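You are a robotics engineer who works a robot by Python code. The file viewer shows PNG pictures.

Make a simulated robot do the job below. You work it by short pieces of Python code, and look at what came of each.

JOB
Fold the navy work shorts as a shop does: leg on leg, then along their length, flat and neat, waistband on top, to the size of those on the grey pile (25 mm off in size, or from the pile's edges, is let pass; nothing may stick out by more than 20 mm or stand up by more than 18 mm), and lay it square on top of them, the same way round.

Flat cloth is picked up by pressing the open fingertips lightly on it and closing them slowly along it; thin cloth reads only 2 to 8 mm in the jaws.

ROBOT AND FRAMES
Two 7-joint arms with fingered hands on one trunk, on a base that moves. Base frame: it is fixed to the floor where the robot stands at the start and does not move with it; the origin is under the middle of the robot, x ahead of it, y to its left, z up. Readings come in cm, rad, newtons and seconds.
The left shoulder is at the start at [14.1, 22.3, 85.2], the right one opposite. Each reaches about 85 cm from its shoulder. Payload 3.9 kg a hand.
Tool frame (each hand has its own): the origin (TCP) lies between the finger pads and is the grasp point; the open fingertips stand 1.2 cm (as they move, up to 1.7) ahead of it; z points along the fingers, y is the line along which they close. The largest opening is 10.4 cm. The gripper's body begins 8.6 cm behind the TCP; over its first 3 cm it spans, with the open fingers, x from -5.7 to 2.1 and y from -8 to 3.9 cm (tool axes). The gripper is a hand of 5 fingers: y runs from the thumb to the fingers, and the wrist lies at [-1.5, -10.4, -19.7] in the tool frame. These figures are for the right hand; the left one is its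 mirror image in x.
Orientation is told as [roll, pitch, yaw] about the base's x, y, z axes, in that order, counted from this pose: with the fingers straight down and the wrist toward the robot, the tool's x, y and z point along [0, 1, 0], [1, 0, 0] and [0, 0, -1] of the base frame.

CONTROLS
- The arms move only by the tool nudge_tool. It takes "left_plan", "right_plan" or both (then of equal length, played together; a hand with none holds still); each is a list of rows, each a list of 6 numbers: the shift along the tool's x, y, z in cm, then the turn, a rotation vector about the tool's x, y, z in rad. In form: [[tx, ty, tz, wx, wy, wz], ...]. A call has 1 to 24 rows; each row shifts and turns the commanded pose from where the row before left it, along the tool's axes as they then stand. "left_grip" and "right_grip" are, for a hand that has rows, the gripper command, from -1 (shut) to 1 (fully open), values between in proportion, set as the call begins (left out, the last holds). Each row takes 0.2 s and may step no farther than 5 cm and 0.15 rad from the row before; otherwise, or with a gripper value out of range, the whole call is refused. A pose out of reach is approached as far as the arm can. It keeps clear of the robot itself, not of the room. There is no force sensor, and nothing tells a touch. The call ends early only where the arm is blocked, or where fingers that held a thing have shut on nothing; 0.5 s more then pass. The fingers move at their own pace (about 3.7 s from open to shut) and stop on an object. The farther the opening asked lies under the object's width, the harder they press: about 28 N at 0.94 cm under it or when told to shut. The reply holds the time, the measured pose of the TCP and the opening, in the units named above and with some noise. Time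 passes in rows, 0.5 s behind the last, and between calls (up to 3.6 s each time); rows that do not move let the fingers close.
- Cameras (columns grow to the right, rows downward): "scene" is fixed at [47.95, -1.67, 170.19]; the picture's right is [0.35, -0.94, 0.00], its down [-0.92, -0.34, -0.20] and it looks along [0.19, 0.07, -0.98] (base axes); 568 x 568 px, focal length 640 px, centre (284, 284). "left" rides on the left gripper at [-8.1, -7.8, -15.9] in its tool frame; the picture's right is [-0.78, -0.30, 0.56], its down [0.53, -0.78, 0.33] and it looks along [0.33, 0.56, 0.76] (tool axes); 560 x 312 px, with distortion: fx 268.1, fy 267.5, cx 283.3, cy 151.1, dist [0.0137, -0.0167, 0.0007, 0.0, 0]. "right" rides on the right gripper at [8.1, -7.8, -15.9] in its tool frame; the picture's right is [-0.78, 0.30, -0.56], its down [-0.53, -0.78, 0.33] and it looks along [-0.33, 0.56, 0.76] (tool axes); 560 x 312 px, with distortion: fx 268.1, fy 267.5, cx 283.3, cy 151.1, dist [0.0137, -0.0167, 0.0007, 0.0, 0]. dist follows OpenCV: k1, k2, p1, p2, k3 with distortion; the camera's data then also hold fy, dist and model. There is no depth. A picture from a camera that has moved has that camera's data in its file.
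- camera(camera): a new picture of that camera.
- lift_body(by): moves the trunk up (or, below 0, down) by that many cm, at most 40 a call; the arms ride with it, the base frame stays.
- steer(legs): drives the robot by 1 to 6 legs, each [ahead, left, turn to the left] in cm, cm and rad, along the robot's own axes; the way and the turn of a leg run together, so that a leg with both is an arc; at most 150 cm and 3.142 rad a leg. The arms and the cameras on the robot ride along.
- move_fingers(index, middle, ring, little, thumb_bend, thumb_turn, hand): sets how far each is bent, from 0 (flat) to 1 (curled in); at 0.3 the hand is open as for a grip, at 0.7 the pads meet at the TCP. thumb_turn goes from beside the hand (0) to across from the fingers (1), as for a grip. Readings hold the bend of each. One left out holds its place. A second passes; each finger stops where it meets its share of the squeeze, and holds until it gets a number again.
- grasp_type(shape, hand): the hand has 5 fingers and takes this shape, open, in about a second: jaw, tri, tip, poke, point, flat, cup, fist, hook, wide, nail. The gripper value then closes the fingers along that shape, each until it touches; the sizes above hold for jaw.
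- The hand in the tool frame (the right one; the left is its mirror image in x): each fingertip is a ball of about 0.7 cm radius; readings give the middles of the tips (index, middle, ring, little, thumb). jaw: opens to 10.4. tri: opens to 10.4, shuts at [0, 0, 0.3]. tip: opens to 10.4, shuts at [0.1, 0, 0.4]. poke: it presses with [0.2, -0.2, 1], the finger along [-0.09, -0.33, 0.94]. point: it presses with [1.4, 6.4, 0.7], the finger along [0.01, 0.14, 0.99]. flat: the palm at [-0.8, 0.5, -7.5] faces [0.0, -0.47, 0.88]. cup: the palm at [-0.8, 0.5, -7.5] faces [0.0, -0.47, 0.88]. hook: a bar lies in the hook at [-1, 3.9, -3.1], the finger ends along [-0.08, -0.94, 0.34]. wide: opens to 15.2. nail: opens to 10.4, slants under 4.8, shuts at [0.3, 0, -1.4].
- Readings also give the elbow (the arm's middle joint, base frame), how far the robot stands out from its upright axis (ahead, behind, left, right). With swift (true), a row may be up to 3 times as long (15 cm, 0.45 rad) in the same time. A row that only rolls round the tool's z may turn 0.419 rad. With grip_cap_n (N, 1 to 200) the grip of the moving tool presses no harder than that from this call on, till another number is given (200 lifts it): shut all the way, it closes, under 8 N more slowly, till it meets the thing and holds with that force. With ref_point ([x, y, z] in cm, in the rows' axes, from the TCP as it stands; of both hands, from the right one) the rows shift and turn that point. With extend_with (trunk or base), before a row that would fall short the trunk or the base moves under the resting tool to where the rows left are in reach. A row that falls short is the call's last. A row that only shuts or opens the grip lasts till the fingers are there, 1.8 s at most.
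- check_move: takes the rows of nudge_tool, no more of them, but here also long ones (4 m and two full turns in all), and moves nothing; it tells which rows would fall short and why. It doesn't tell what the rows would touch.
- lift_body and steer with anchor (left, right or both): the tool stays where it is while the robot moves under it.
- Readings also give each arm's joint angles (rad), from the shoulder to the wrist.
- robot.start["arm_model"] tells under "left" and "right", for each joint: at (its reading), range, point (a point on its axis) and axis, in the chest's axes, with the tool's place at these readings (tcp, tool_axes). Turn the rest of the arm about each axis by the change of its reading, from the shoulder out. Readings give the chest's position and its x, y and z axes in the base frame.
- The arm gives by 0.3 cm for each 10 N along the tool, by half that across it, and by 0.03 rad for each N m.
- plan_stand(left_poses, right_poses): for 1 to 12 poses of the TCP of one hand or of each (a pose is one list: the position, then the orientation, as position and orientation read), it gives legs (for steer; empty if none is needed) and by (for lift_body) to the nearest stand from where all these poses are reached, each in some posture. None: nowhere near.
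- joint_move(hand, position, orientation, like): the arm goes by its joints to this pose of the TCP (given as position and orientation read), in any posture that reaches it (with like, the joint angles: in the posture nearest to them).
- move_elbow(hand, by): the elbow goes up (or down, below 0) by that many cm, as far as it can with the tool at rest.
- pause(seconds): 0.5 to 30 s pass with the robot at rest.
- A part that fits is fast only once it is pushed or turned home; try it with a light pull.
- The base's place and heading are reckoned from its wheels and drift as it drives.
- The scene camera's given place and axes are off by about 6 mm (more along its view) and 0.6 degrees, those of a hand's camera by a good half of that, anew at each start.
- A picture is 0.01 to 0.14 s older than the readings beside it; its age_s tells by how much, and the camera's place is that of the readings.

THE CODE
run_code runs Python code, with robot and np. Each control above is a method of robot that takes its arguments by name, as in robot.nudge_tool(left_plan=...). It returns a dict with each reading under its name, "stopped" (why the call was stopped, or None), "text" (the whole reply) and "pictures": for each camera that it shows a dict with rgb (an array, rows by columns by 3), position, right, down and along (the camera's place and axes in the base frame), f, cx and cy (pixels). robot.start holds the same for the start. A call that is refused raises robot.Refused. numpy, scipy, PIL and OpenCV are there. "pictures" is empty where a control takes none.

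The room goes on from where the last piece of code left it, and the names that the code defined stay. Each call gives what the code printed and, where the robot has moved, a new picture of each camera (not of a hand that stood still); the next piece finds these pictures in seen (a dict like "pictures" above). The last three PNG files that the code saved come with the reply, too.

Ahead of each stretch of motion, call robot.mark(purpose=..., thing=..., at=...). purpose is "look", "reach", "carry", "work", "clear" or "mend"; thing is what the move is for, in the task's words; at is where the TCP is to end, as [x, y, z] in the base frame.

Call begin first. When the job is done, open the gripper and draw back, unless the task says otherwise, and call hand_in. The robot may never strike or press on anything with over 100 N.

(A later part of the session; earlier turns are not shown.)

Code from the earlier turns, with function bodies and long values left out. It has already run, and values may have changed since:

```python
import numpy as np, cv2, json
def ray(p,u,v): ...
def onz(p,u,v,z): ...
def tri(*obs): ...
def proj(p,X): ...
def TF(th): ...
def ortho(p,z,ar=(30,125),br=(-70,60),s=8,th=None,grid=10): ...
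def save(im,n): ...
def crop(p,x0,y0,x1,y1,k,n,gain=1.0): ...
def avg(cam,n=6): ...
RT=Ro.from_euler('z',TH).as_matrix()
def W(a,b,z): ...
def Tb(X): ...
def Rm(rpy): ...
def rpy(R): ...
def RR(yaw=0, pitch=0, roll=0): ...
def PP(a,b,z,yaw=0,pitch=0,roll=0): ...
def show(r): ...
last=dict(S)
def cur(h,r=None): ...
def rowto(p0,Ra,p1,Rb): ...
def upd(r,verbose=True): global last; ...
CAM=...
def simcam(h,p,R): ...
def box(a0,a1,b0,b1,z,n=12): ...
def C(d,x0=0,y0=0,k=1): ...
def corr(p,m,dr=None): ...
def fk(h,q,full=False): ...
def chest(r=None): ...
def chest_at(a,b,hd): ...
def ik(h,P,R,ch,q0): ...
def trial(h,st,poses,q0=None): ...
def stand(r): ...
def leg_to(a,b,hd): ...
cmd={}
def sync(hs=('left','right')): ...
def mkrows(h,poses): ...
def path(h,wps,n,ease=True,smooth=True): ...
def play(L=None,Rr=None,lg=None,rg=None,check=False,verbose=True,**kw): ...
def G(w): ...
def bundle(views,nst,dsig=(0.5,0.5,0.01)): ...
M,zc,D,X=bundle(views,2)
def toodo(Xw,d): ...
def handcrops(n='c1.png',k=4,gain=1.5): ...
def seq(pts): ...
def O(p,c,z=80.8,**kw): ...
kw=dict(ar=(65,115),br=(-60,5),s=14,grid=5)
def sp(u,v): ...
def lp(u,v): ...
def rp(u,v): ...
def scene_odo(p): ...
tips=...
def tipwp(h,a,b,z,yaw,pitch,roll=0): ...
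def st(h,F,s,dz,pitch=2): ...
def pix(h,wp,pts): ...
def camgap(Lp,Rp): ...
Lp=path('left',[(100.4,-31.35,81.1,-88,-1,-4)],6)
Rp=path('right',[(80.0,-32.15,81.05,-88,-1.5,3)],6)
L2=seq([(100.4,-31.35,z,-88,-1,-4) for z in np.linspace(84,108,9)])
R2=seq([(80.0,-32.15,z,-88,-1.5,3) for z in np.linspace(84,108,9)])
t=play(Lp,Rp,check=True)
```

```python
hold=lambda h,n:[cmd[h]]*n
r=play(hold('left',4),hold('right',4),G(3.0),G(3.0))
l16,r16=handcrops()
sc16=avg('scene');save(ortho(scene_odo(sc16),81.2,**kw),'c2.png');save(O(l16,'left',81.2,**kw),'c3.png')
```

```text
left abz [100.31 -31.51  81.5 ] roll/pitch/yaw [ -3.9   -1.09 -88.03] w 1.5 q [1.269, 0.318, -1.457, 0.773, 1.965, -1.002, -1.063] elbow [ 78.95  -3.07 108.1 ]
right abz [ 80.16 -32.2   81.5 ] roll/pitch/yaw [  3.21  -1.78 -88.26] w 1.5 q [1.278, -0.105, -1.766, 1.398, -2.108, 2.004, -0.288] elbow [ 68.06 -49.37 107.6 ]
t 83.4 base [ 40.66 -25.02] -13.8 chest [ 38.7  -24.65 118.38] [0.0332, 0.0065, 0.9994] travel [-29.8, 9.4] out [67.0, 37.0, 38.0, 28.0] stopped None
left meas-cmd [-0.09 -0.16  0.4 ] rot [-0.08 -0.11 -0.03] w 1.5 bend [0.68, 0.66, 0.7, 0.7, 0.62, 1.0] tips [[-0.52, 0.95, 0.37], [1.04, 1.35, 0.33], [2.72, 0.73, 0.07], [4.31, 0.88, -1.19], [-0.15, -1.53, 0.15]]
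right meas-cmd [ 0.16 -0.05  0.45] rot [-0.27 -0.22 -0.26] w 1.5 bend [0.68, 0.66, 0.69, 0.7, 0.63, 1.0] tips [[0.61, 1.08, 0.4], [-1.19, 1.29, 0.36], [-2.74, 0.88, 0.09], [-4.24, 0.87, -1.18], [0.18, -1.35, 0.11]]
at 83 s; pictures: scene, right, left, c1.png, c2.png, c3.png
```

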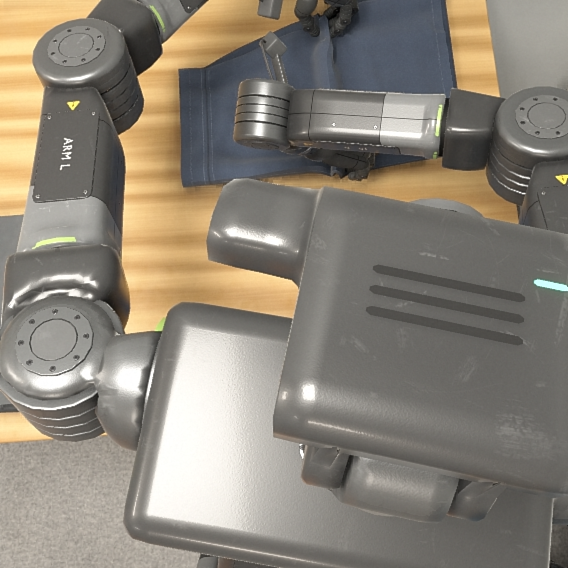

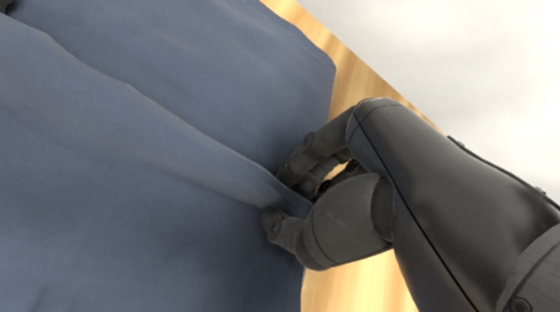

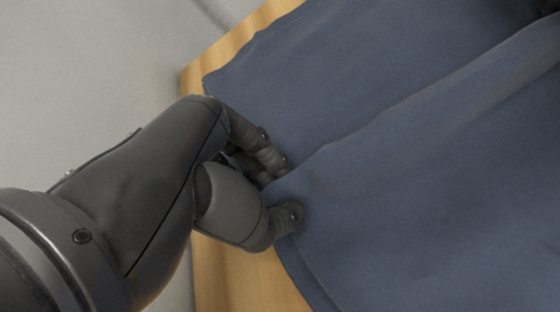

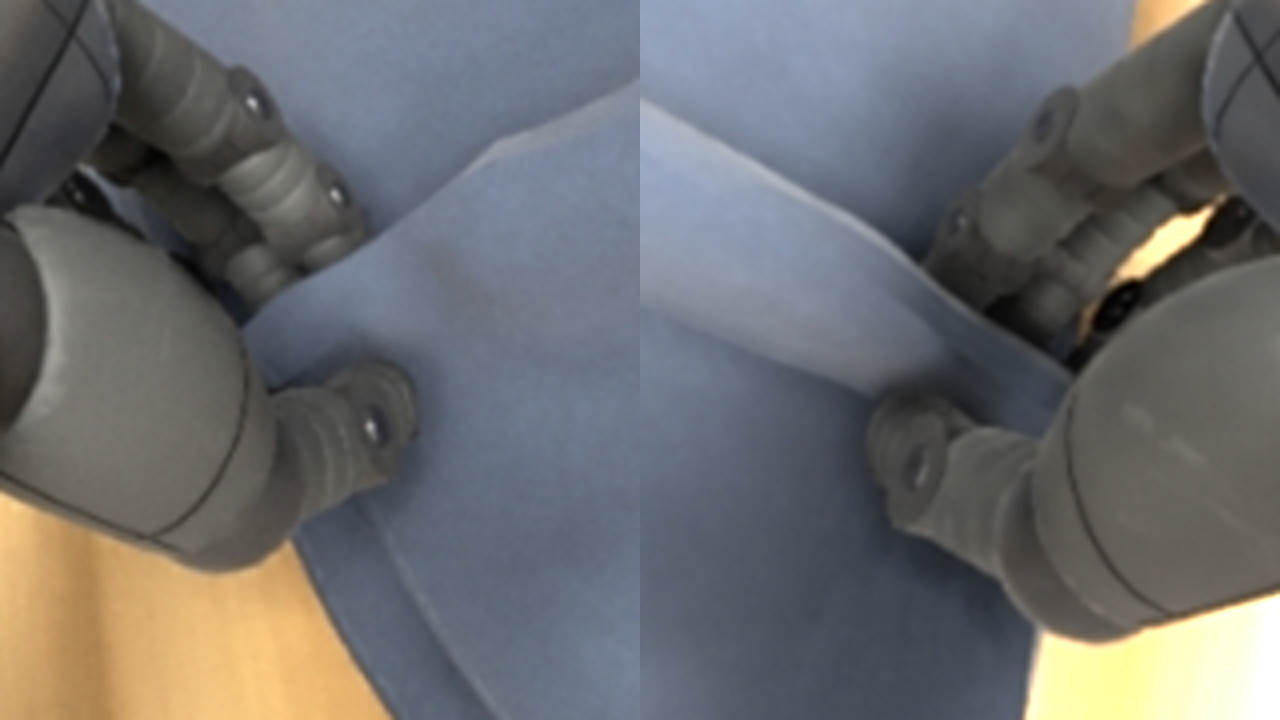

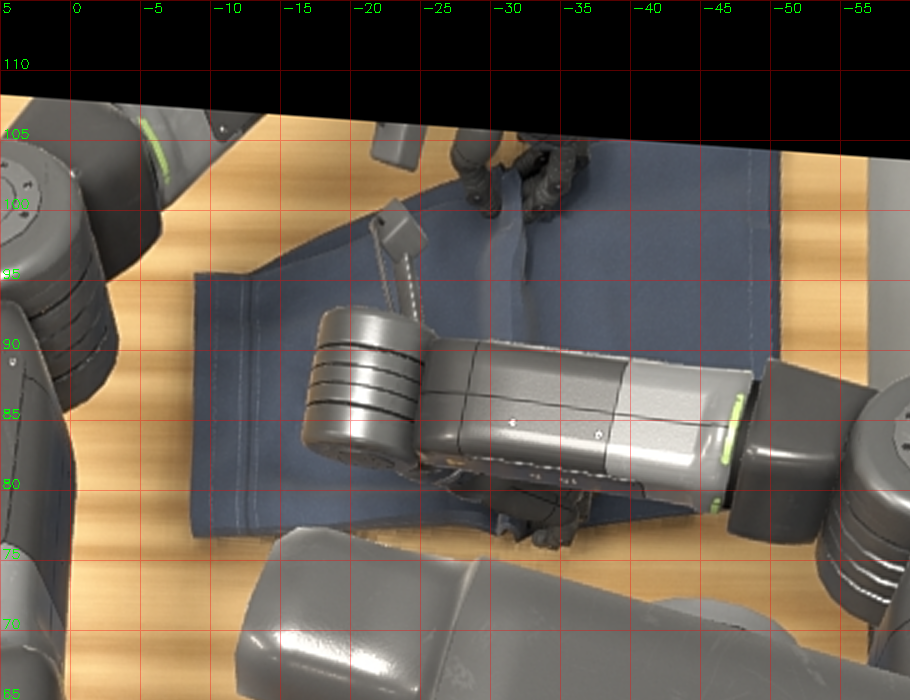

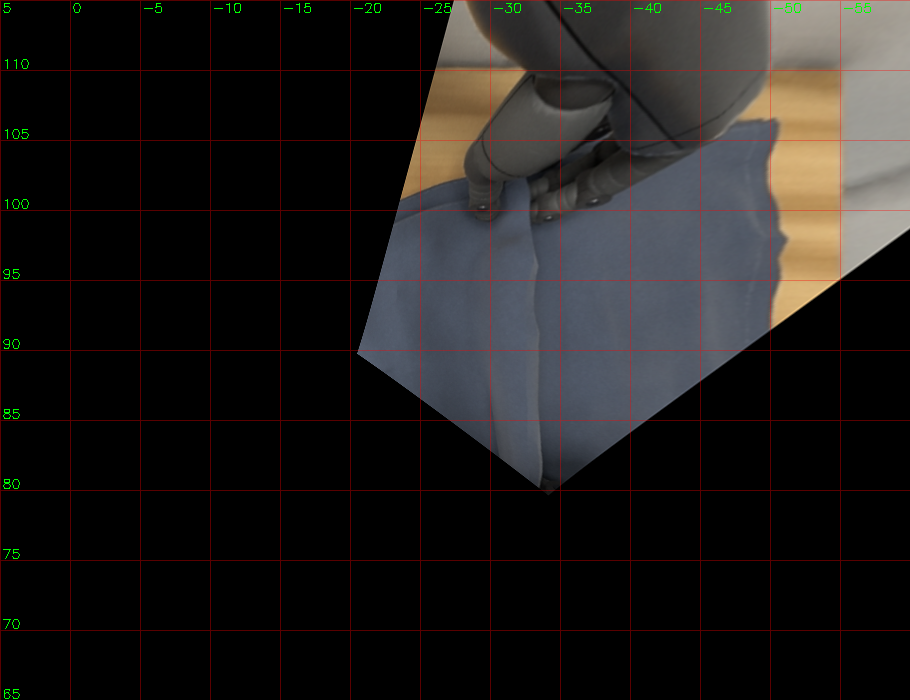

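```python
r=play(hold('left',2),hold('right',2),-1,-1)
robot.mark(purpose='work',thing='navy work shorts: fold along the length',at=[float(x) for x in W(80.0,-32.15,92)])
Lp=path('left',[(100.4,-31.35,92,-88,0,-4)],9);Rp=path('right',[(80.0,-32.15,92,-88,0,3)],9)
r=play(Lp,Rp)
l17,r17=handcrops()
sc17=avg('scene');crop(sc17,160,0,480,200,4,'c2.png',1.6)
```

```text
left abz [100.32 -31.44  81.52] roll/pitch/yaw [ -3.9   -1.09 -88.03] w 0.42 q [1.269, 0.318, -1.457, 0.773, 1.965, -1.002, -1.061] elbow [ 78.95  -3.07 108.1 ]
right abz [ 80.18 -32.1   81.53] roll/pitch/yaw [  3.21  -1.78 -88.15] w 0.63 q [1.279, -0.106, -1.766, 1.398, -2.108, 2.004, -0.29] elbow [ 68.06 -49.37 107.6 ]
t 84.5 base [ 40.66 -25.  ] -13.8 chest [ 38.71 -24.6  118.38] [0.0331, 0.0068, 0.9994] travel [-29.8, 9.4] out [67.0, 37.0, 38.0, 28.0] stopped None
left meas-cmd [-0.08 -0.09  0.42] rot [-0.08 -0.11 -0.03] w 0.42 bend [0.69, 0.7, 0.71, 0.71, 0.65, 1.0] tips [[-0.82, 0.71, 0.4], [1.08, 0.74, 0.31], [2.84, 0.43, 0.16], [4.19, 0.46, -1.21], [-0.22, -1.15, 0.06]]
right meas-cmd [0.18 0.05 0.48] rot [-0.27 -0.22 -0.14] w 0.63 bend [0.68, 0.69, 0.7, 0.71, 0.65, 1.0] tips [[0.18, 0.91, 0.4], [-1.14, 0.84, 0.43], [-2.76, 0.58, 0.09], [-4.17, 0.48, -1.16], [0.09, -1.15, 0.07]]
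left abz [100.25 -31.29  92.02] roll/pitch/yaw [ -4.01   0.   -88.15] w 0.0 q [1.442, 0.405, -1.466, 0.969, 1.944, -1.105, -0.853] elbow [ 80.1   -0.52 113.6 ]
right abz [ 80.09 -32.13  92.02] roll/pitch/yaw [  3.21   0.   -87.86] w 0.0 q [1.578, -0.075, -1.752, 1.56, -1.785, 2.011, -0.218] elbow [ 69.73 -50.77 117.2 ]
t 86.8 base [ 40.66 -25.01] -13.8 chest [ 38.83 -24.6  118.46] [0.0337, 0.0072, 0.9994] travel [-29.8, 9.4] out [67.0, 37.0, 40.0, 28.0] stopped None
left meas-cmd [-0.15  0.06  0.02] rot [-0.    0.01 -0.15] w 0.0 bend [0.67, 0.7, 0.71, 0.72, 0.67, 1.0] tips [[-0.68, 0.51, 0.54], [1.08, 0.45, 0.51], [2.71, 0.08, 0.08], [4.29, 0.26, -1.2], [-0.1, -1.31, 0.25]]
right meas-cmd [0.09 0.02 0.02] rot [ 0.01 -0.21  0.14] w 0.0 bend [0.66, 0.7, 0.71, 0.72, 0.67, 1.0] tips [[0.59, 0.78, 0.61], [-1.02, 0.6, 0.36], [-2.77, 0.13, 0.16], [-4.3, 0.22, -1.22], [0.44, -1.15, 0.26]]
at 87 s; pictures: scene, right, left, c1.png, c2.png
```

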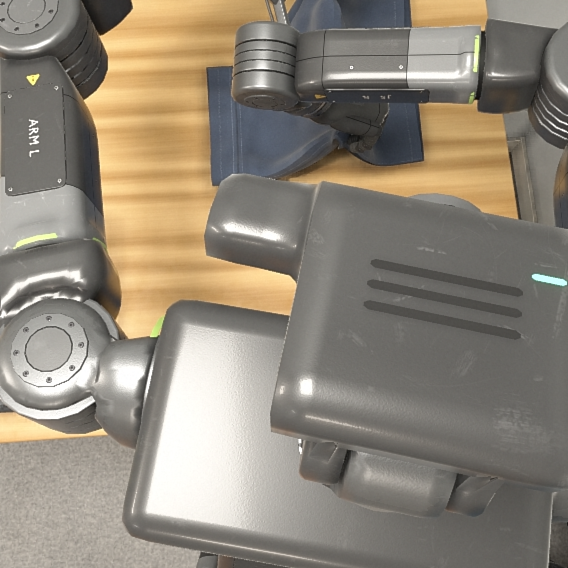

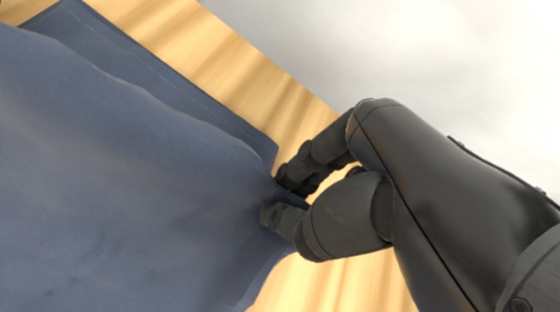

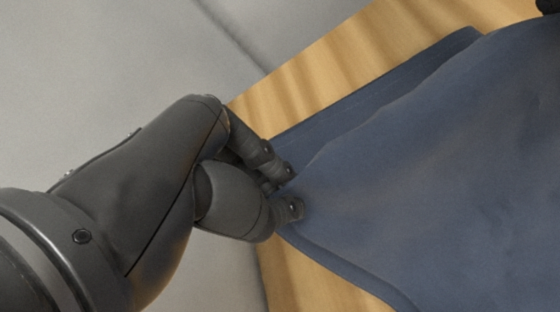

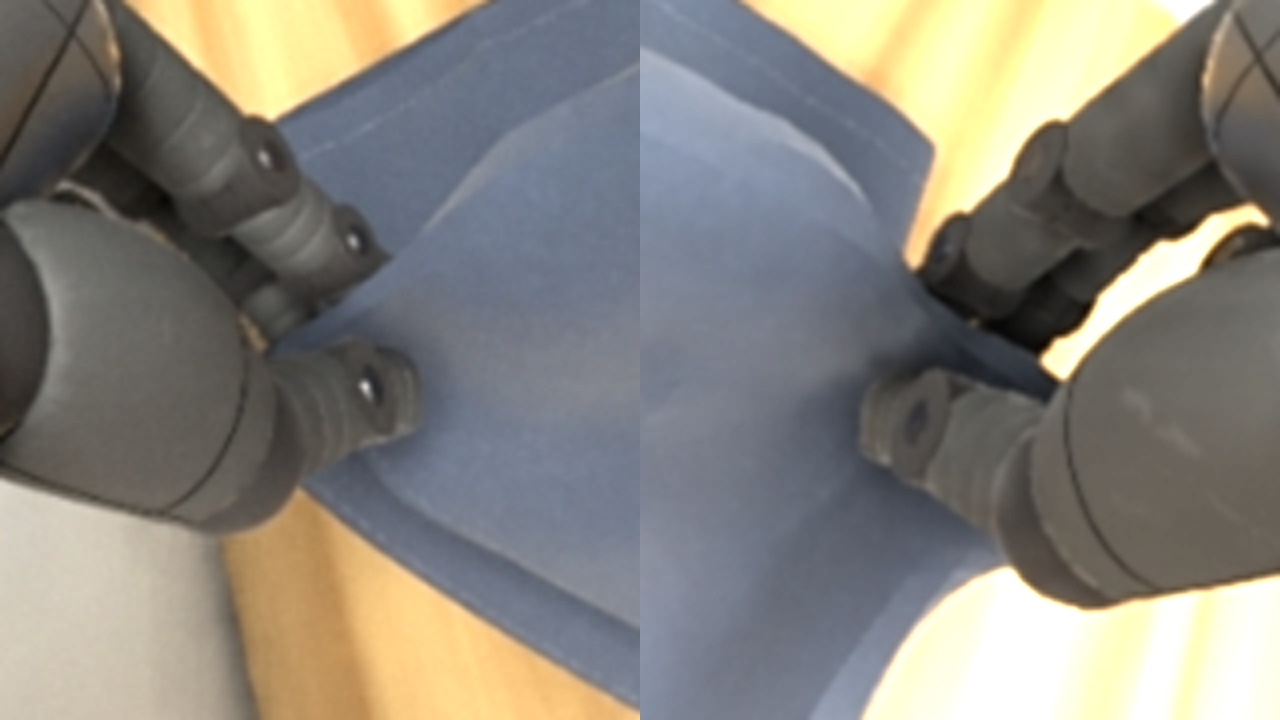

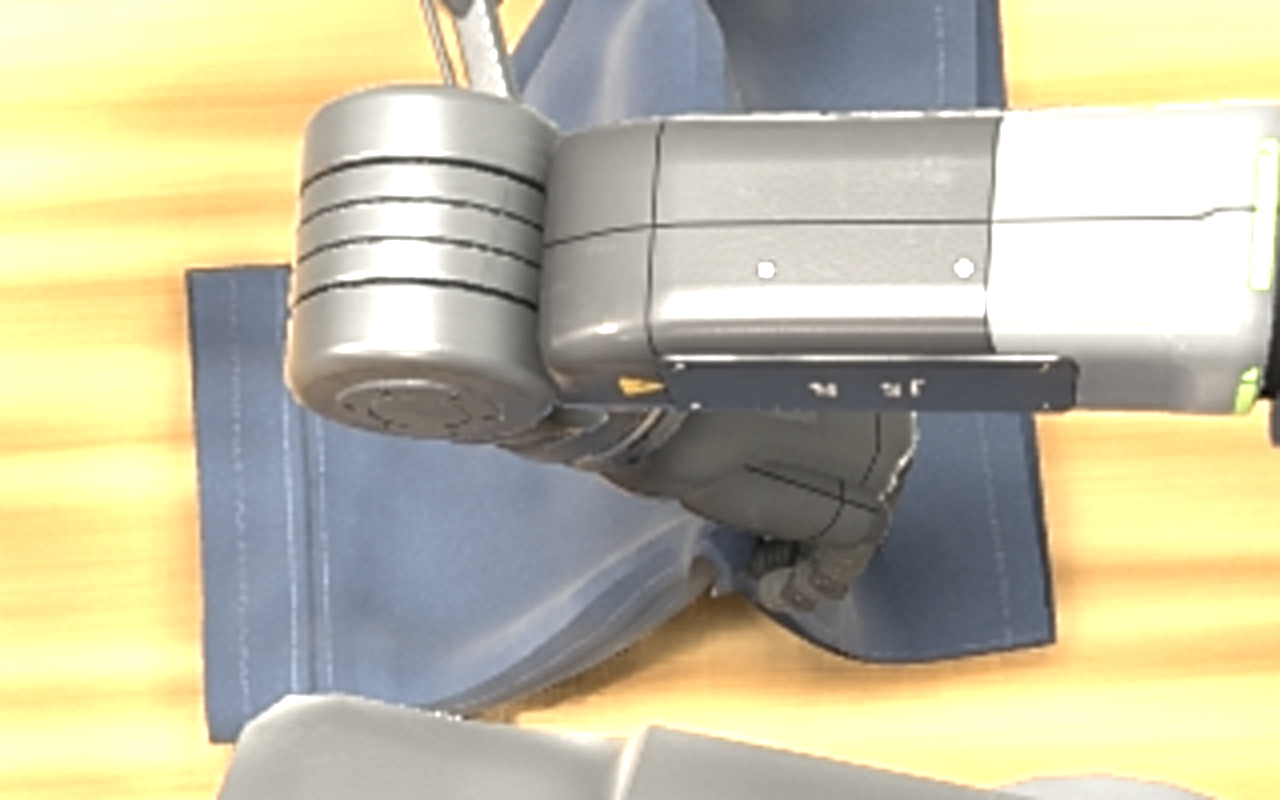

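```python
Lp=path('left',[(100.4,-31.35,109.5,-88,0,-4)],13);Rp=path('right',[(80.0,-32.15,109.5,-88,0,3)],13)
t=play(Lp,Rp,check=True)
if 'every row is in reach' in t:
    robot.mark(purpose='work',thing='navy work shorts: fold along the length',at=[float(x) for x in Rp[-1][0]])
    r=play(Lp,Rp)
    l18,r18=handcrops()
```

```text
max step [(np.float64(1.73), np.float64(0.0)), (np.float64(1.73), np.float64(0.0))]
every row is in reach
left fingertips at the last pose, as now bent (base frame): [[103.9, 11.7, 109.1], [105.6, 12.6, 108.9], [106.8, 13.5, 109.3], [108.4, 14.2, 110.4], [103.7, 13.5, 109.2]]
right fingertips at the last pose, as now bent (base frame): [[87.2, 3.0, 109.0], [85.6, 2.4, 109.0], [83.7, 2.1, 109.3], [82.3, 1.3, 110.5], [86.0, 4.6, 109.3]]
left abz [100.23 -31.31 109.52] roll/pitch/yaw [ -4.01   0.   -88.15] w 0.0 q [1.74, 0.38, -1.44, 0.92, 2.039, -1.351, -0.726] elbow [ 80.18  -1.32 122.7 ]
right abz [ 80.02 -32.1  109.58] roll/pitch/yaw [  3.21   0.   -87.86] w 0.0 q [2.086, -0.072, -1.731, 1.524, -1.344, 2.011, -0.354] elbow [ 66.34 -50.02 133.  ]
t 91.0 base [ 40.66 -25.01] -13.8 chest [ 38.88 -24.61 118.28] [0.035, 0.0075, 0.9994] travel [-29.8, 9.4] out [67.0, 37.0, 40.0, 28.0] stopped None
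left meas-cmd [-0.17  0.04  0.02] rot [-0.    0.01 -0.15] w 0.0 bend [0.67, 0.7, 0.72, 0.72, 0.67, 1.0] tips [[-0.68, 0.51, 0.54], [1.27, 0.42, 0.49], [2.71, 0.08, 0.08], [4.29, 0.26, -1.2], [-0.1, -1.31, 0.25]]
right meas-cmd [0.02 0.05 0.08] rot [ 0.01 -0.21  0.14] w 0.0 bend [0.66, 0.7, 0.71, 0.72, 0.67, 1.0] tips [[0.7, 0.87, 0.52], [-1.05, 0.7, 0.53], [-2.77, 0.13, 0.16], [-4.3, 0.22, -1.22], [0.44, -1.15, 0.26]]
at 92 s; pictures: scene, right, left, c1.png
```

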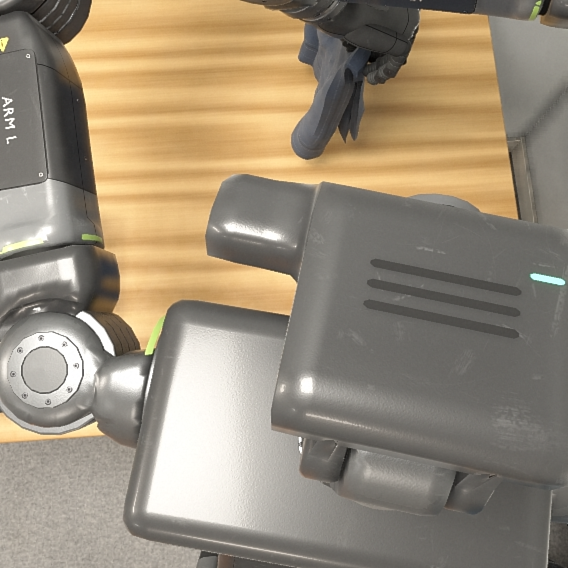

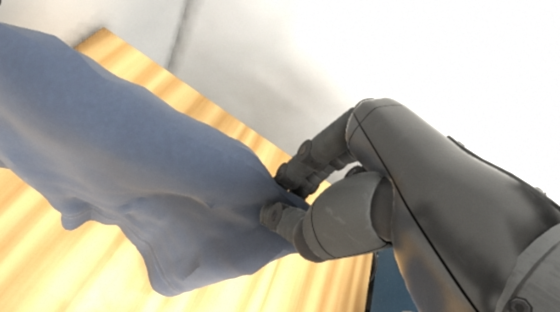

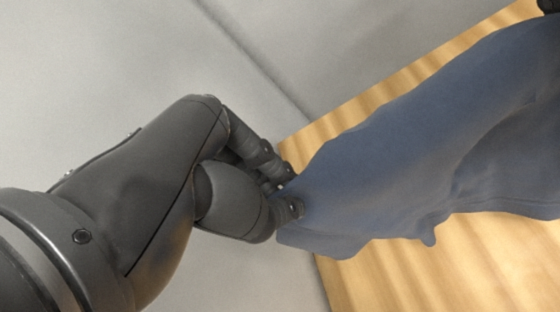

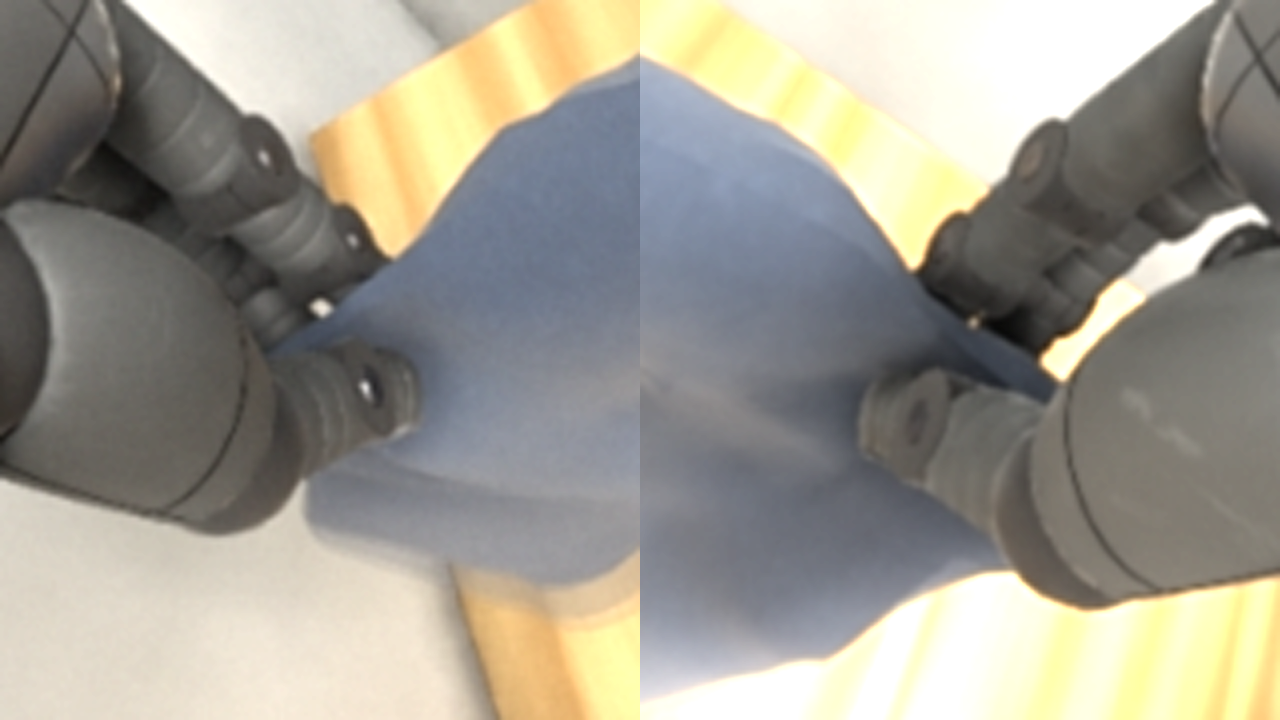

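```python
l18=avg('left');r18=avg('right');sc18=avg('scene')
crop(l18,240,0,560,312,3.5,'c1.png',1.6);crop(r18,0,0,340,312,3.5,'c2.png',1.2);crop(sc18,270,0,430,180,6,'c3.png',1.7)
```

```text
at 94 s; pictures: c1.png, c2.png, c3.png
```

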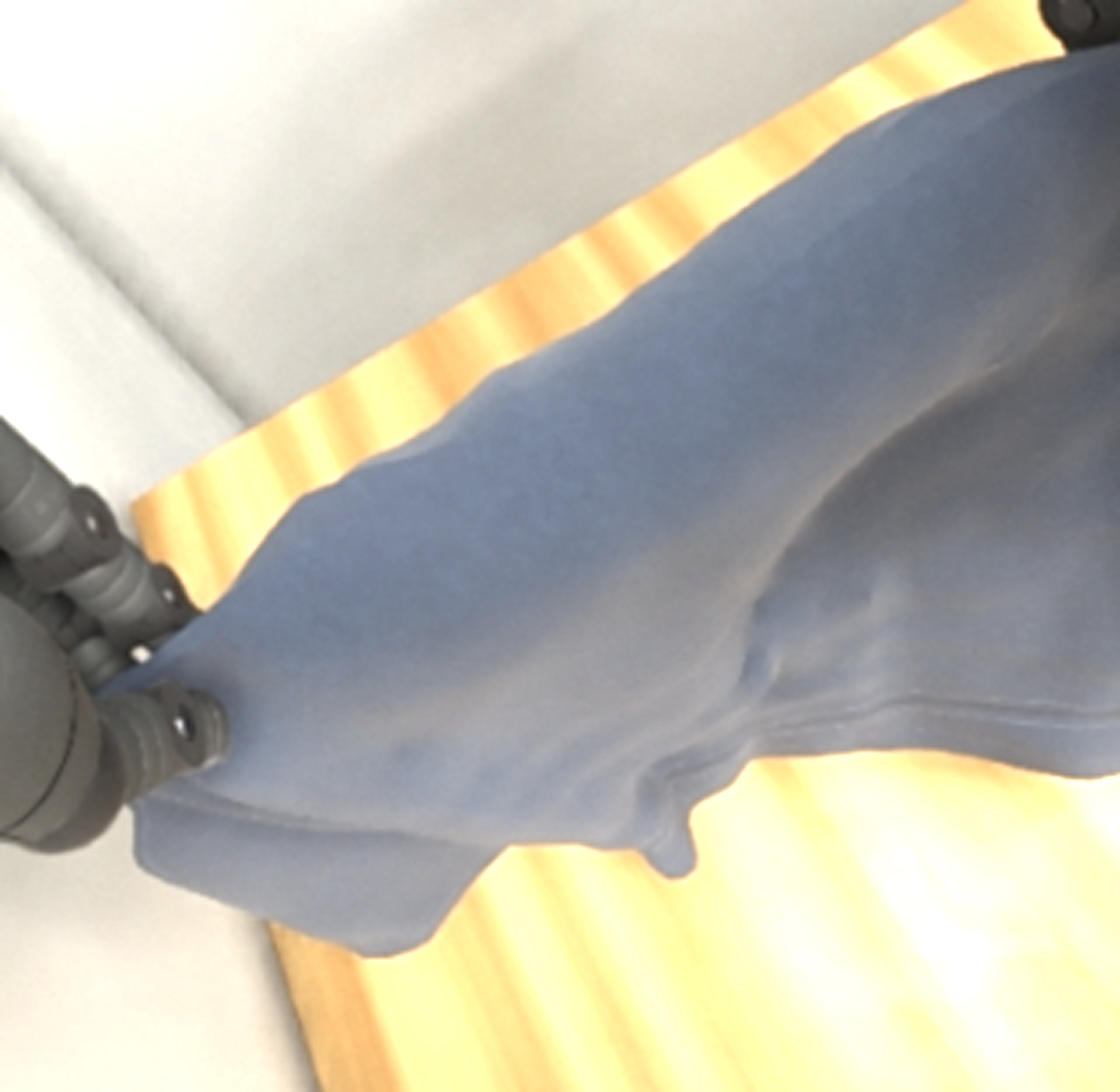

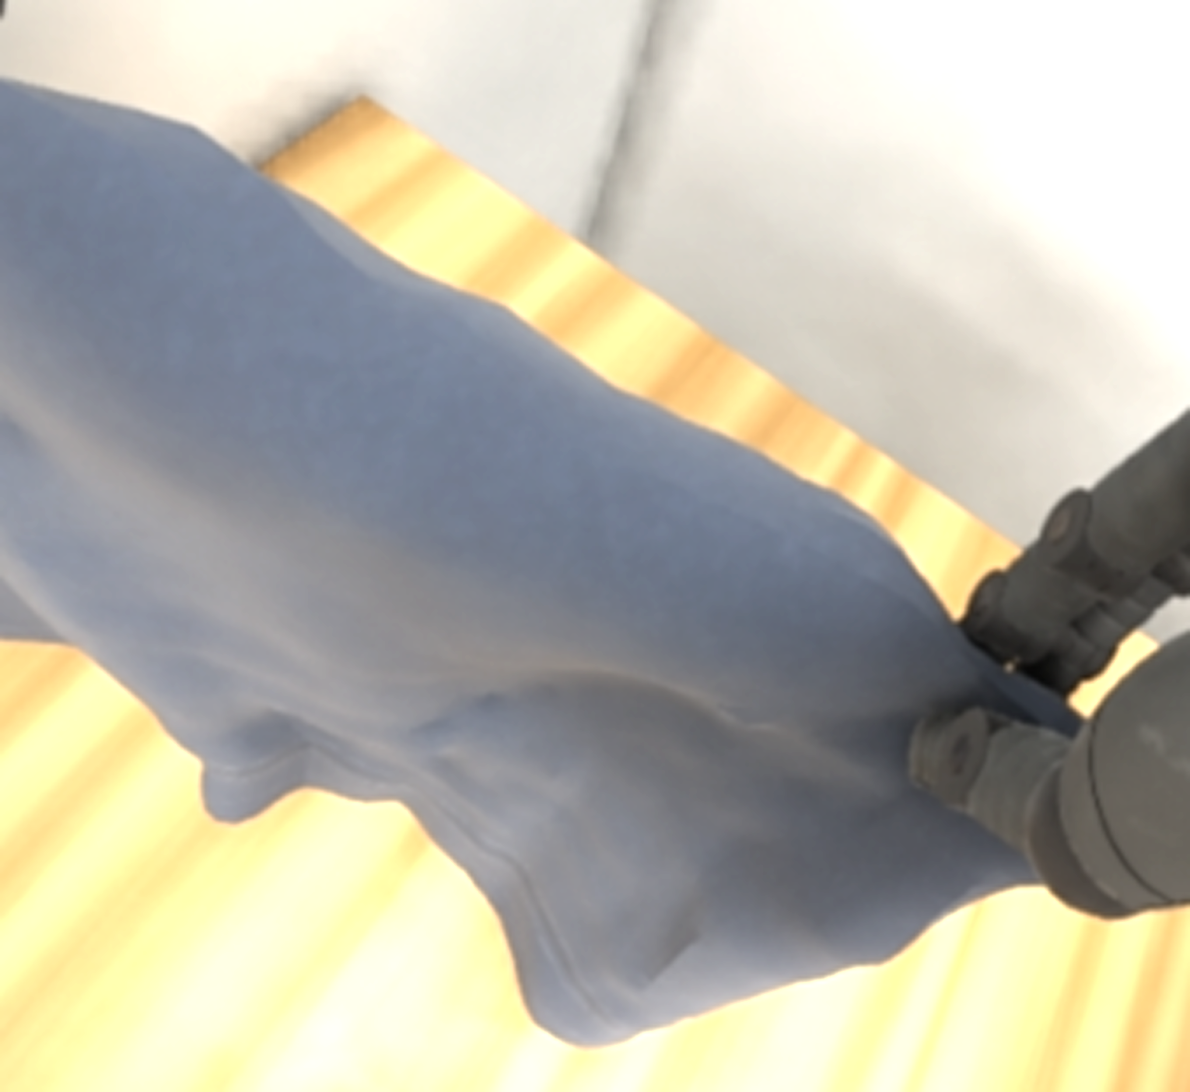

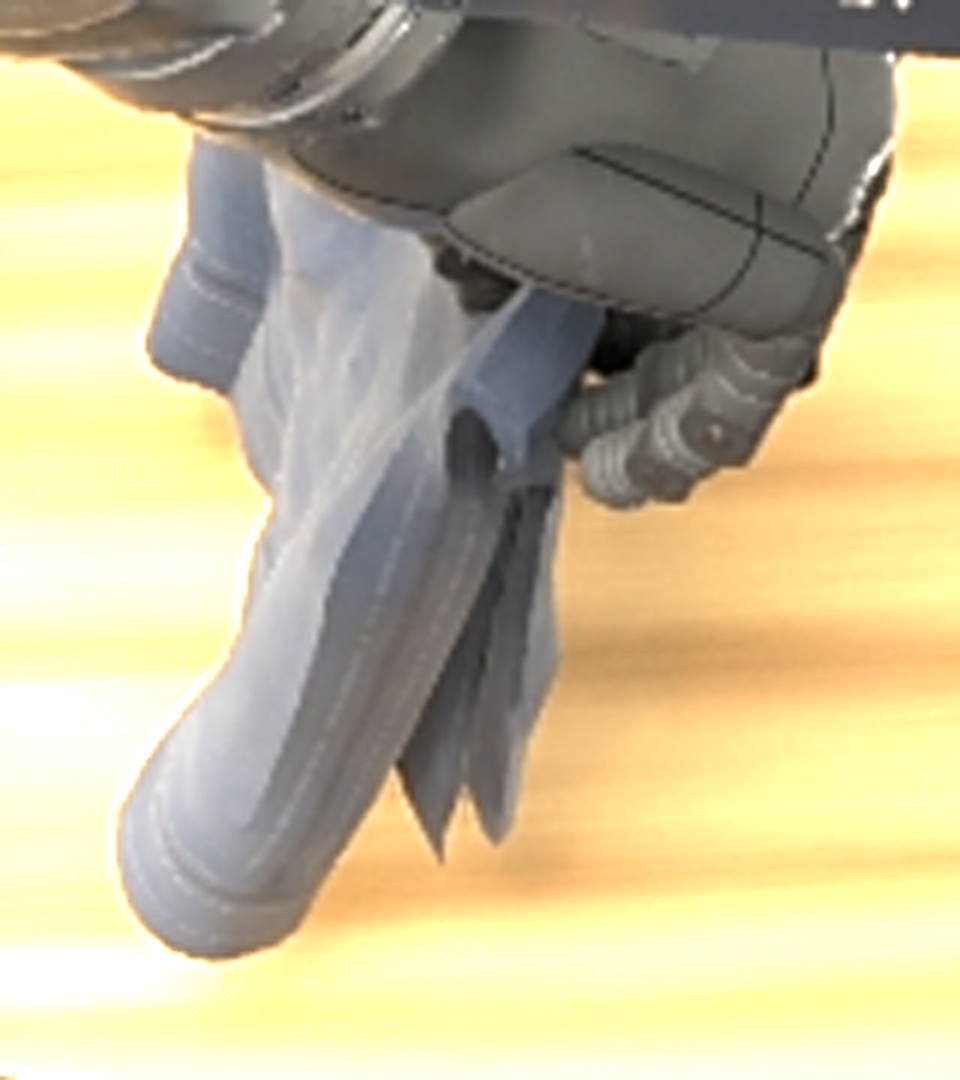

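```python
ql=corr(l18,M['left']);qr=corr(r18,M['right']);qs=scene_odo(sc18)
lp=lambda u,v:(240+u/3.5,v/3.5);rp=lambda u,v:(u/3.5,v/3.5);sp=lambda u,v:(270+u/6,v/6)
for n,uv in [('A',(140,870)),('B',(380,955)),('C',(500,850))]:
    print(n,[Tb(onz(ql,*lp(*uv),z)) for z in (104,98,92,88.5)])
print('waist outer',tri((ql,*lp(680,875)),(qr,*rp(225,820)),(qs,*sp(150,355)))[0]@RT, tri((ql,*lp(680,875)),(qr,*rp(225,820)),(qs,*sp(150,355)))[1])
print('waist spine',tri((qr,*rp(590,1045)),(qs,*sp(170,945)))[0]@RT,tri((qr,*rp(590,1045)),(qs,*sp(170,945)))[1])
print('hem inner',[Tb(onz(qs,*sp(*uv),88.7)) for uv in ((440,860),(500,845))])
print(stand(robot.plan_stand(left_poses=[PP(44,28,108,0,15),PP(70,28,85,0,25)],right_poses=[PP(44,7.5,108,0,15),PP(70,7.5,85,0,25)])))
for stn in [(12,18,0),(14,18,0),(12,10,10)]:
    trial('right',stn,[(44,7.5,108,0,10),(55,7.5,93,0,20),(70,7.5,85,0,30)],[1.7,0.9,-1.3,2.2,-1.8,1.5,-2.1])
    trial('left',stn,[(44,28,108,0,10),(55,28,93,0,20),(70,28,85,0,30)],[1.5,0.9,-1.3,2.2,1,-1.5,1.2])
```

```text
A [array([104.58, -29.1 , 104.  ]), array([107.79, -30.76,  98.  ]), array([111.  , -32.43,  92.  ]), array([112.87, -33.4 ,  88.5 ])]
B [array([ 99.32, -25.21, 104.  ]), array([101.12, -25.84,  98.  ]), array([102.92, -26.47,  92.  ]), array([103.97, -26.83,  88.5 ])]
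C [array([ 95.93, -26.27, 104.  ]), array([ 96.81, -27.18,  98.  ]), array([ 97.7 , -28.09,  92.  ]), array([ 98.22, -28.62,  88.5 ])]
waist outer [ 93.3  -26.12  85.62] [np.float64(0.12136547384797196), np.float64(0.1991887658614499), np.float64(0.2539925412054679)]
waist spine [ 78.94 -25.09  83.89] [np.float64(0.7013361318637605), np.float64(0.7013361318637589)]
hem inner [array([ 78.52, -31.77,  88.7 ]), array([ 78.78, -33.16,  88.7 ])]
a 27.9 b -14.1 head 16 by -10.0
r (12, 18, 0) (44, 7.5, 108, 0, 10) q [ 2.14  0.71 -1.67  2.37 -1.57  1.5  -1.49] err 0.0 margin 0.15 elbow [ 37. -24. 131.]
r (12, 18, 0) (55, 7.5, 93, 0, 20) q [ 1.67  0.63 -1.75  1.92 -1.86  1.34 -1.8 ] err 0.0 margin 0.59 elbow [ 42. -22. 120.]
r (12, 18, 0) (70, 7.5, 85, 0, 30) q [ 1.46  0.24 -1.67  0.88 -1.67  1.28 -2.48] err 0.0 margin 0.53 elbow [ 46. -10. 113.]
l (12, 18, 0) (44, 28, 108, 0, 10) q [ 2.13  0.69 -1.65  2.36  1.57 -1.51  1.67] err 0.0 margin 0.15 elbow [ 37.  60. 131.]
l (12, 18, 0) (55, 28, 93, 0, 20) q [ 1.58  0.63 -1.64  1.92  1.24 -1.42  1.33] err 0.0 margin 0.59 elbow [ 42.  58. 117.]
l (12, 18, 0) (70, 28, 85, 0, 30) q [ 1.36  0.23 -1.43  0.87  1.26 -1.38  0.65] err 0.0 margin 0.63 elbow [ 46.  46. 111.]
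r (14, 18, 0) (44, 7.5, 108, 0, 10) q [ 2.17  0.71 -1.66  2.43 -1.54  1.5  -1.43] err 0.0 margin 0.09 elbow [ 38. -24. 132.]
r (14, 18, 0) (55, 7.5, 93, 0, 20) q [ 1.67  0.65 -1.76  2.   -1.87  1.36 -1.74] err 0.0 margin 0.51 elbow [ 43. -23. 120.]
r (14, 18, 0) (70, 7.5, 85, 0, 30) q [ 1.46  0.31 -1.69  1.03 -1.69  1.27 -2.38] err 0.0 margin 0.62 elbow [ 48. -12. 114.]
l (14, 18, 0) (44, 28, 108, 0, 10) q [ 2.15  0.69 -1.64  2.42  1.6  -1.51  1.72] err 0.0 margin 0.10 elbow [ 39.  60. 132.]
l (14, 18, 0) (55, 28, 93, 0, 20) q [ 1.59  0.65 -1.66  2.    1.23 -1.43  1.38] err 0.0 margin 0.52 elbow [ 43.  58. 118.]
l (14, 18, 0) (70, 28, 85, 0, 30) q [ 1.36  0.3  -1.47  1.03  1.27 -1.38  0.74] err 0.0 margin 0.62 elbow [ 47.  48. 111.]
r (12, 10, 10) (44, 7.5, 108, 0, 10) q [ 2.22  0.56 -1.72  2.34 -1.51  1.51 -1.22] err 0.0 margin 0.17 elbow [ 44. -23. 135.]
r (12, 10, 10) (55, 7.5, 93, 0, 20) q [ 1.7   0.61 -1.78  1.96 -1.86  1.39 -1.57] err 0.0 margin 0.55 elbow [ 48. -24. 120.]
r (12, 10, 10) (70, 7.5, 85, 0, 30) q [ 1.46  0.35 -1.69  1.03 -1.7   1.29 -2.25] err 0.0 margin 0.72 elbow [ 50. -15. 114.]
l (12, 10, 10) (44, 28, 108, 0, 10) q [ 2.02  0.82 -1.59  2.31  1.52 -1.48  1.33] err 0.0 margin 0.21 elbow [ 28.  58. 128.]
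l (12, 10, 10) (55, 28, 93, 0, 20) q [ 1.54  0.62 -1.59  1.82  1.25 -1.38  1.05] err 0.0 margin 0.63 elbow [ 35.  54. 116.]
l (12, 10, 10) (70, 28, 85, 0, 30) q [ 1.36  0.04 -1.34  0.56  1.22 -1.36  0.33] err 0.0 margin 0.44 elbow [ 42.  37. 111.]
at 94 s; pictures: scene
```

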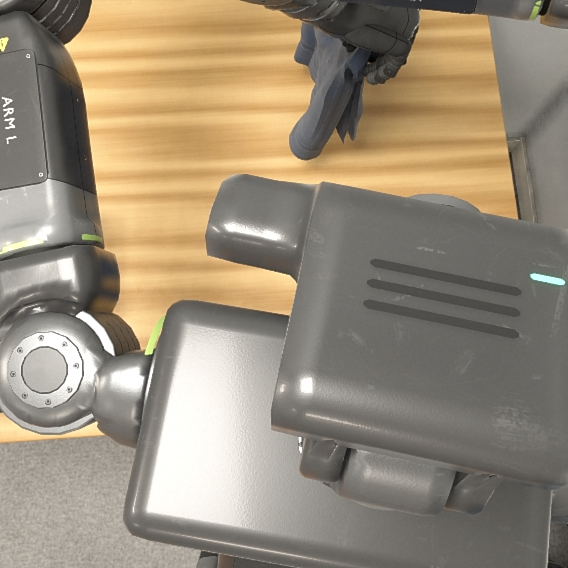

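```python
HD=10.2
def both(k):
    a,b,z,yaw,pit=k[:5];e=np.array([-np.sin(np.radians(yaw)),np.cos(np.radians(yaw))])*HD
    return (W(a+e[0],b+e[1],z),RR(yaw,pit,-4)),(W(a-e[0],b-e[1],z),RR(yaw,pit,3))
def pk_now():
    pl,pr=Tb(cmd['left'][0]),Tb(cmd['right'][0]);m=(pl+pr)/2;d=pl-pr
    return [m[0],m[1],m[2],np.degrees(np.arctan2(-d[0],d[1])),np.degrees(rpy(RT.T@cmd['left'][1]))[1]]
def pkpath(wps,n,ease=0.5):
    from scipy.interpolate import PchipInterpolator
    K=np.array([pk_now()]+[list(w) for w in wps],float)
    d=np.maximum(np.linalg.norm(np.diff(K[:,:3],axis=0),axis=1),np.linalg.norm(np.diff(K[:,3:],axis=0),axis=1)*0.3)+1e-3
    s=np.r_[0,np.cumsum(d)]/d.sum();f=PchipInterpolator(s,K,axis=0)
    t=np.arange(1,n+1)/n;t=(1-ease)*t+ease*(0.5-0.5*np.cos(np.pi*t))
    P=[both(k) for k in f(np.clip(t,0,1))];return [p[0] for p in P],[p[1] for p in P]
print(pk_now())
Lp,Rp=pkpath([(73.5,-33.1,110.3,-11.8,10)],20,0.8)
print(camgap(Lp,Rp))
t=play(Lp,Rp,check=True)
if 'every row is in reach' in t:
    robot.mark(purpose='carry',thing='folded navy work shorts',at=[float(x) for x in Rp[-1][0]])
    r=play(Lp,Rp)
```

```text
[np.float64(90.20000000000002), np.float64(-31.750000000000007), np.float64(109.5), np.float64(-87.75425743410493), np.float64(1.2722218725854067e-14)]
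[6.2 6.2 6.2 6.2 6.2 6.2 6.2 6.2 6.2 6.2 6.2 6.2 6.2 6.2 6.2 6.2 6.2 6.2
 6.2 6.2]
max step [(np.float64(1.98), np.float64(0.097)), (np.float64(1.16), np.float64(0.097))]
every row is in reach
left fingertips at the last pose, as now bent (base frame): [[78.9, 9.2, 109.7], [78.3, 11.1, 109.6], [77.8, 12.5, 110.1], [77.7, 14.2, 111.1], [77.0, 9.4, 110.2]]
right fingertips at the last pose, as now bent (base frame): [[83.3, -9.2, 109.7], [83.5, -10.9, 109.7], [83.4, -12.8, 110.1], [84.0, -14.3, 111.3], [81.6, -9.9, 110.3]]
left abz [ 75.49 -23.15 110.27] roll/pitch/yaw [ -3.9    9.8  -11.95] w 0.0 q [2.187, 0.745, -1.66, 2.309, 1.616, -1.468, 1.628] elbow [ 73.48  11.11 132.  ]
right abz [ 71.35 -43.09 110.36] roll/pitch/yaw [  2.92  10.03 -11.83] w 0.0 q [2.175, 0.737, -1.66, 2.272, -1.527, 1.45, -1.611] elbow [ 53.23 -72.42 131.8 ]
t 99.0 base [ 40.66 -25.01] -13.8 chest [ 38.69 -24.69 118.23] [0.034, 0.0062, 0.9994] travel [-29.8, 9.4] out [40.0, 37.0, 50.0, 49.0] stopped None
left meas-cmd [-0.1  -0.03 -0.03] rot [ 0.06 -0.22 -0.16] w 0.0 bend [0.68, 0.7, 0.71, 0.72, 0.67, 1.0] tips [[-0.67, 0.35, 0.44], [1.29, 0.43, 0.37], [2.89, 0.28, 0.1], [4.29, 0.26, -1.2], [0.11, -1.31, 0.3]]
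right meas-cmd [-0.06 -0.01  0.06] rot [-0.07  0.04 -0.02] w 0.0 bend [0.66, 0.71, 0.72, 0.72, 0.68, 0.98] tips [[0.71, 0.84, 0.55], [-0.91, 0.4, 0.43], [-2.82, 0.0, 0.02], [-4.3, 0.22, -1.22], [0.73, -1.0, 0.23]]
at 99 s; pictures: scene, right, left
```

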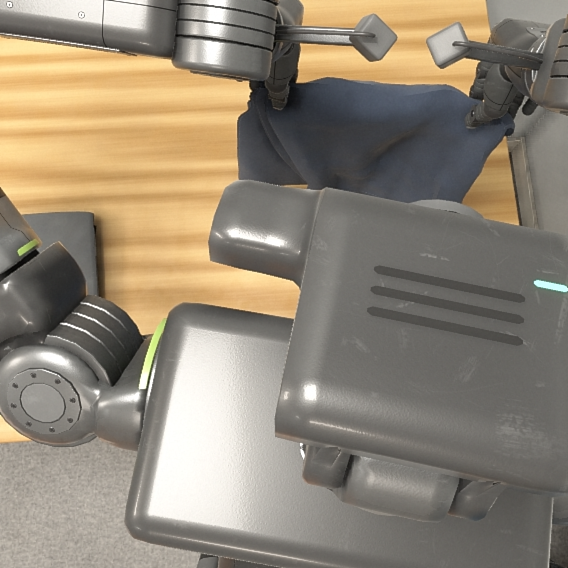

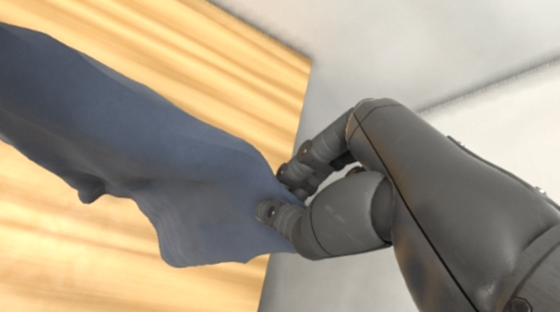

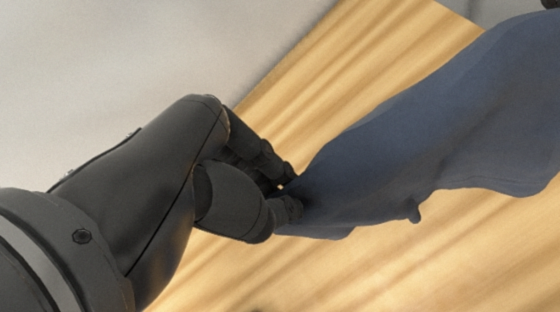

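```python
L=leg_to(11.5,17.6,0);print(L)
robot.mark(purpose='carry',thing='folded navy work shorts',at=[float(x) for x in W(45.6,7.4,110.3)])
r=upd(robot.steer(legs=[L]));print(r['text'][-60:])
for h in('left','right'): print(last[h+'_fingertips'])
l19=r['pictures']['left'];r19=r['pictures']['right'];sc19=r['pictures']['scene']
kp=dict(ar=(35,90),br=(-10,50),s=15,grid=5)
save(O(l19,'left',82.2,**kp),'c1.png');save(O(r19,'right',82.2,**kp),'c2.png')
```

```text
[-34.158591759168495, 38.88448171408912, 0.24149701435663057]
left abz [ 44.18  29.28 110.28] roll/pitch/yaw [-3.9   9.91  1.46] w 0.0 q [2.187, 0.749, -1.66, 2.309, 1.616, -1.468, 1.627] elbow [ 34.31  62.1  132.  ]
right abz [ 44.8    8.9  110.35] roll/pitch/yaw [ 2.92 10.03  1.46] w 0.0 q [2.173, 0.735, -1.66, 2.272, -1.527, 1.449, -1.611] elbow [ 33.91 -23.86 131.8 ]
t 102.9 base [10.98 19.21] -0.7 chest [  8.74  19.22 118.23] [0.0316, 0.0138, 0.9994] travel [-29.7, 9.4] out [40.0, 37.0, 50.0, 49.0] stopped None
 -0.0345], [-0.4008, 0.9162, 0.0], [0.0316, 0.0138, 0.9994]]
[[-0.67, 0.35, 0.44], [1.29, 0.43, 0.37], [2.89, 0.28, 0.1], [4.29, 0.26, -1.2], [0.11, -1.31, 0.3]]
[[0.69, 0.74, 0.55], [-1.32, 0.19, 0.34], [-2.82, 0.0, 0.02], [-4.3, 0.22, -1.22], [0.87, -1.11, 0.3]]
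Traceback (most recent call last):
  File "code51", line 6, in <module>
    l19=r['pictures']['left'];r19=r['pictures']['right'];sc19=r['pictures']['scene']
        ~~~~~~~~~~~~~^^^^^^^^
KeyError: 'left'
at 103 s; pictures: scene, right, left
```

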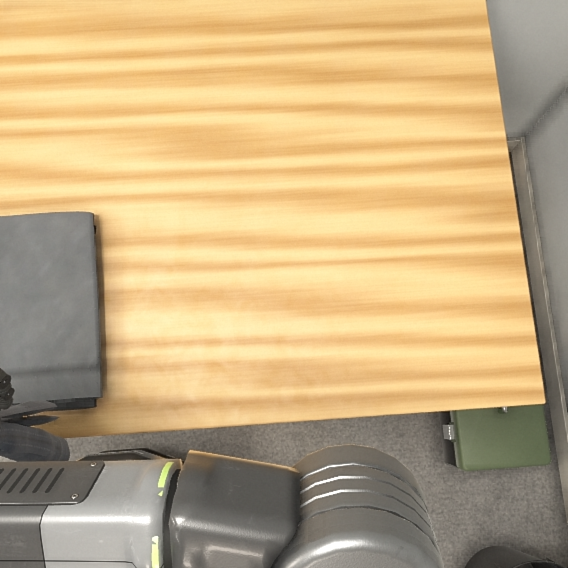

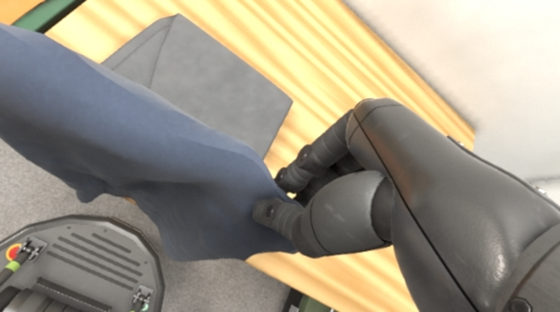

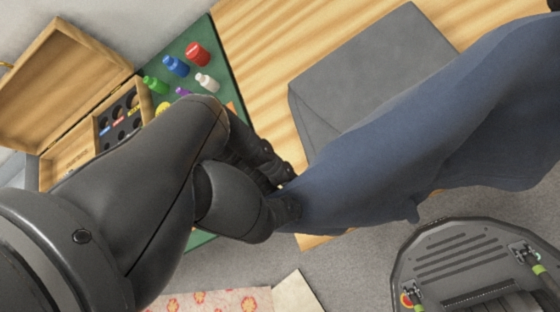

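```python
l19=seen['left'];r19=seen['right'];sc19=seen['scene']
kp=dict(ar=(35,90),br=(-10,50),s=15,grid=5)
save(O(l19,'left',82.2,**kp),'c1.png');save(O(r19,'right',82.2,**kp),'c2.png')
ql=corr(l19,M['left']);qr=corr(r19,M['right'])
for n,a,b in [('PF',(411,1.5),(292.5,101)),('PG',(288.5,84),(179.5,13))]:
    print(n,Tb(onz(ql,*a,82.2)),Tb(onz(qr,*b,82.2)),Tb(tri((ql,*a),(qr,*b))[0]))
```

```text
PF [72.44  4.05 82.2 ] [72.61  4.37 82.2 ] [70.52  5.1  84.96]
PG [72.64 30.66 82.2 ] [72.98 30.82 82.2 ] [72.15 30.5  83.1 ]
at 103 s; pictures: c1.png, c2.png
```

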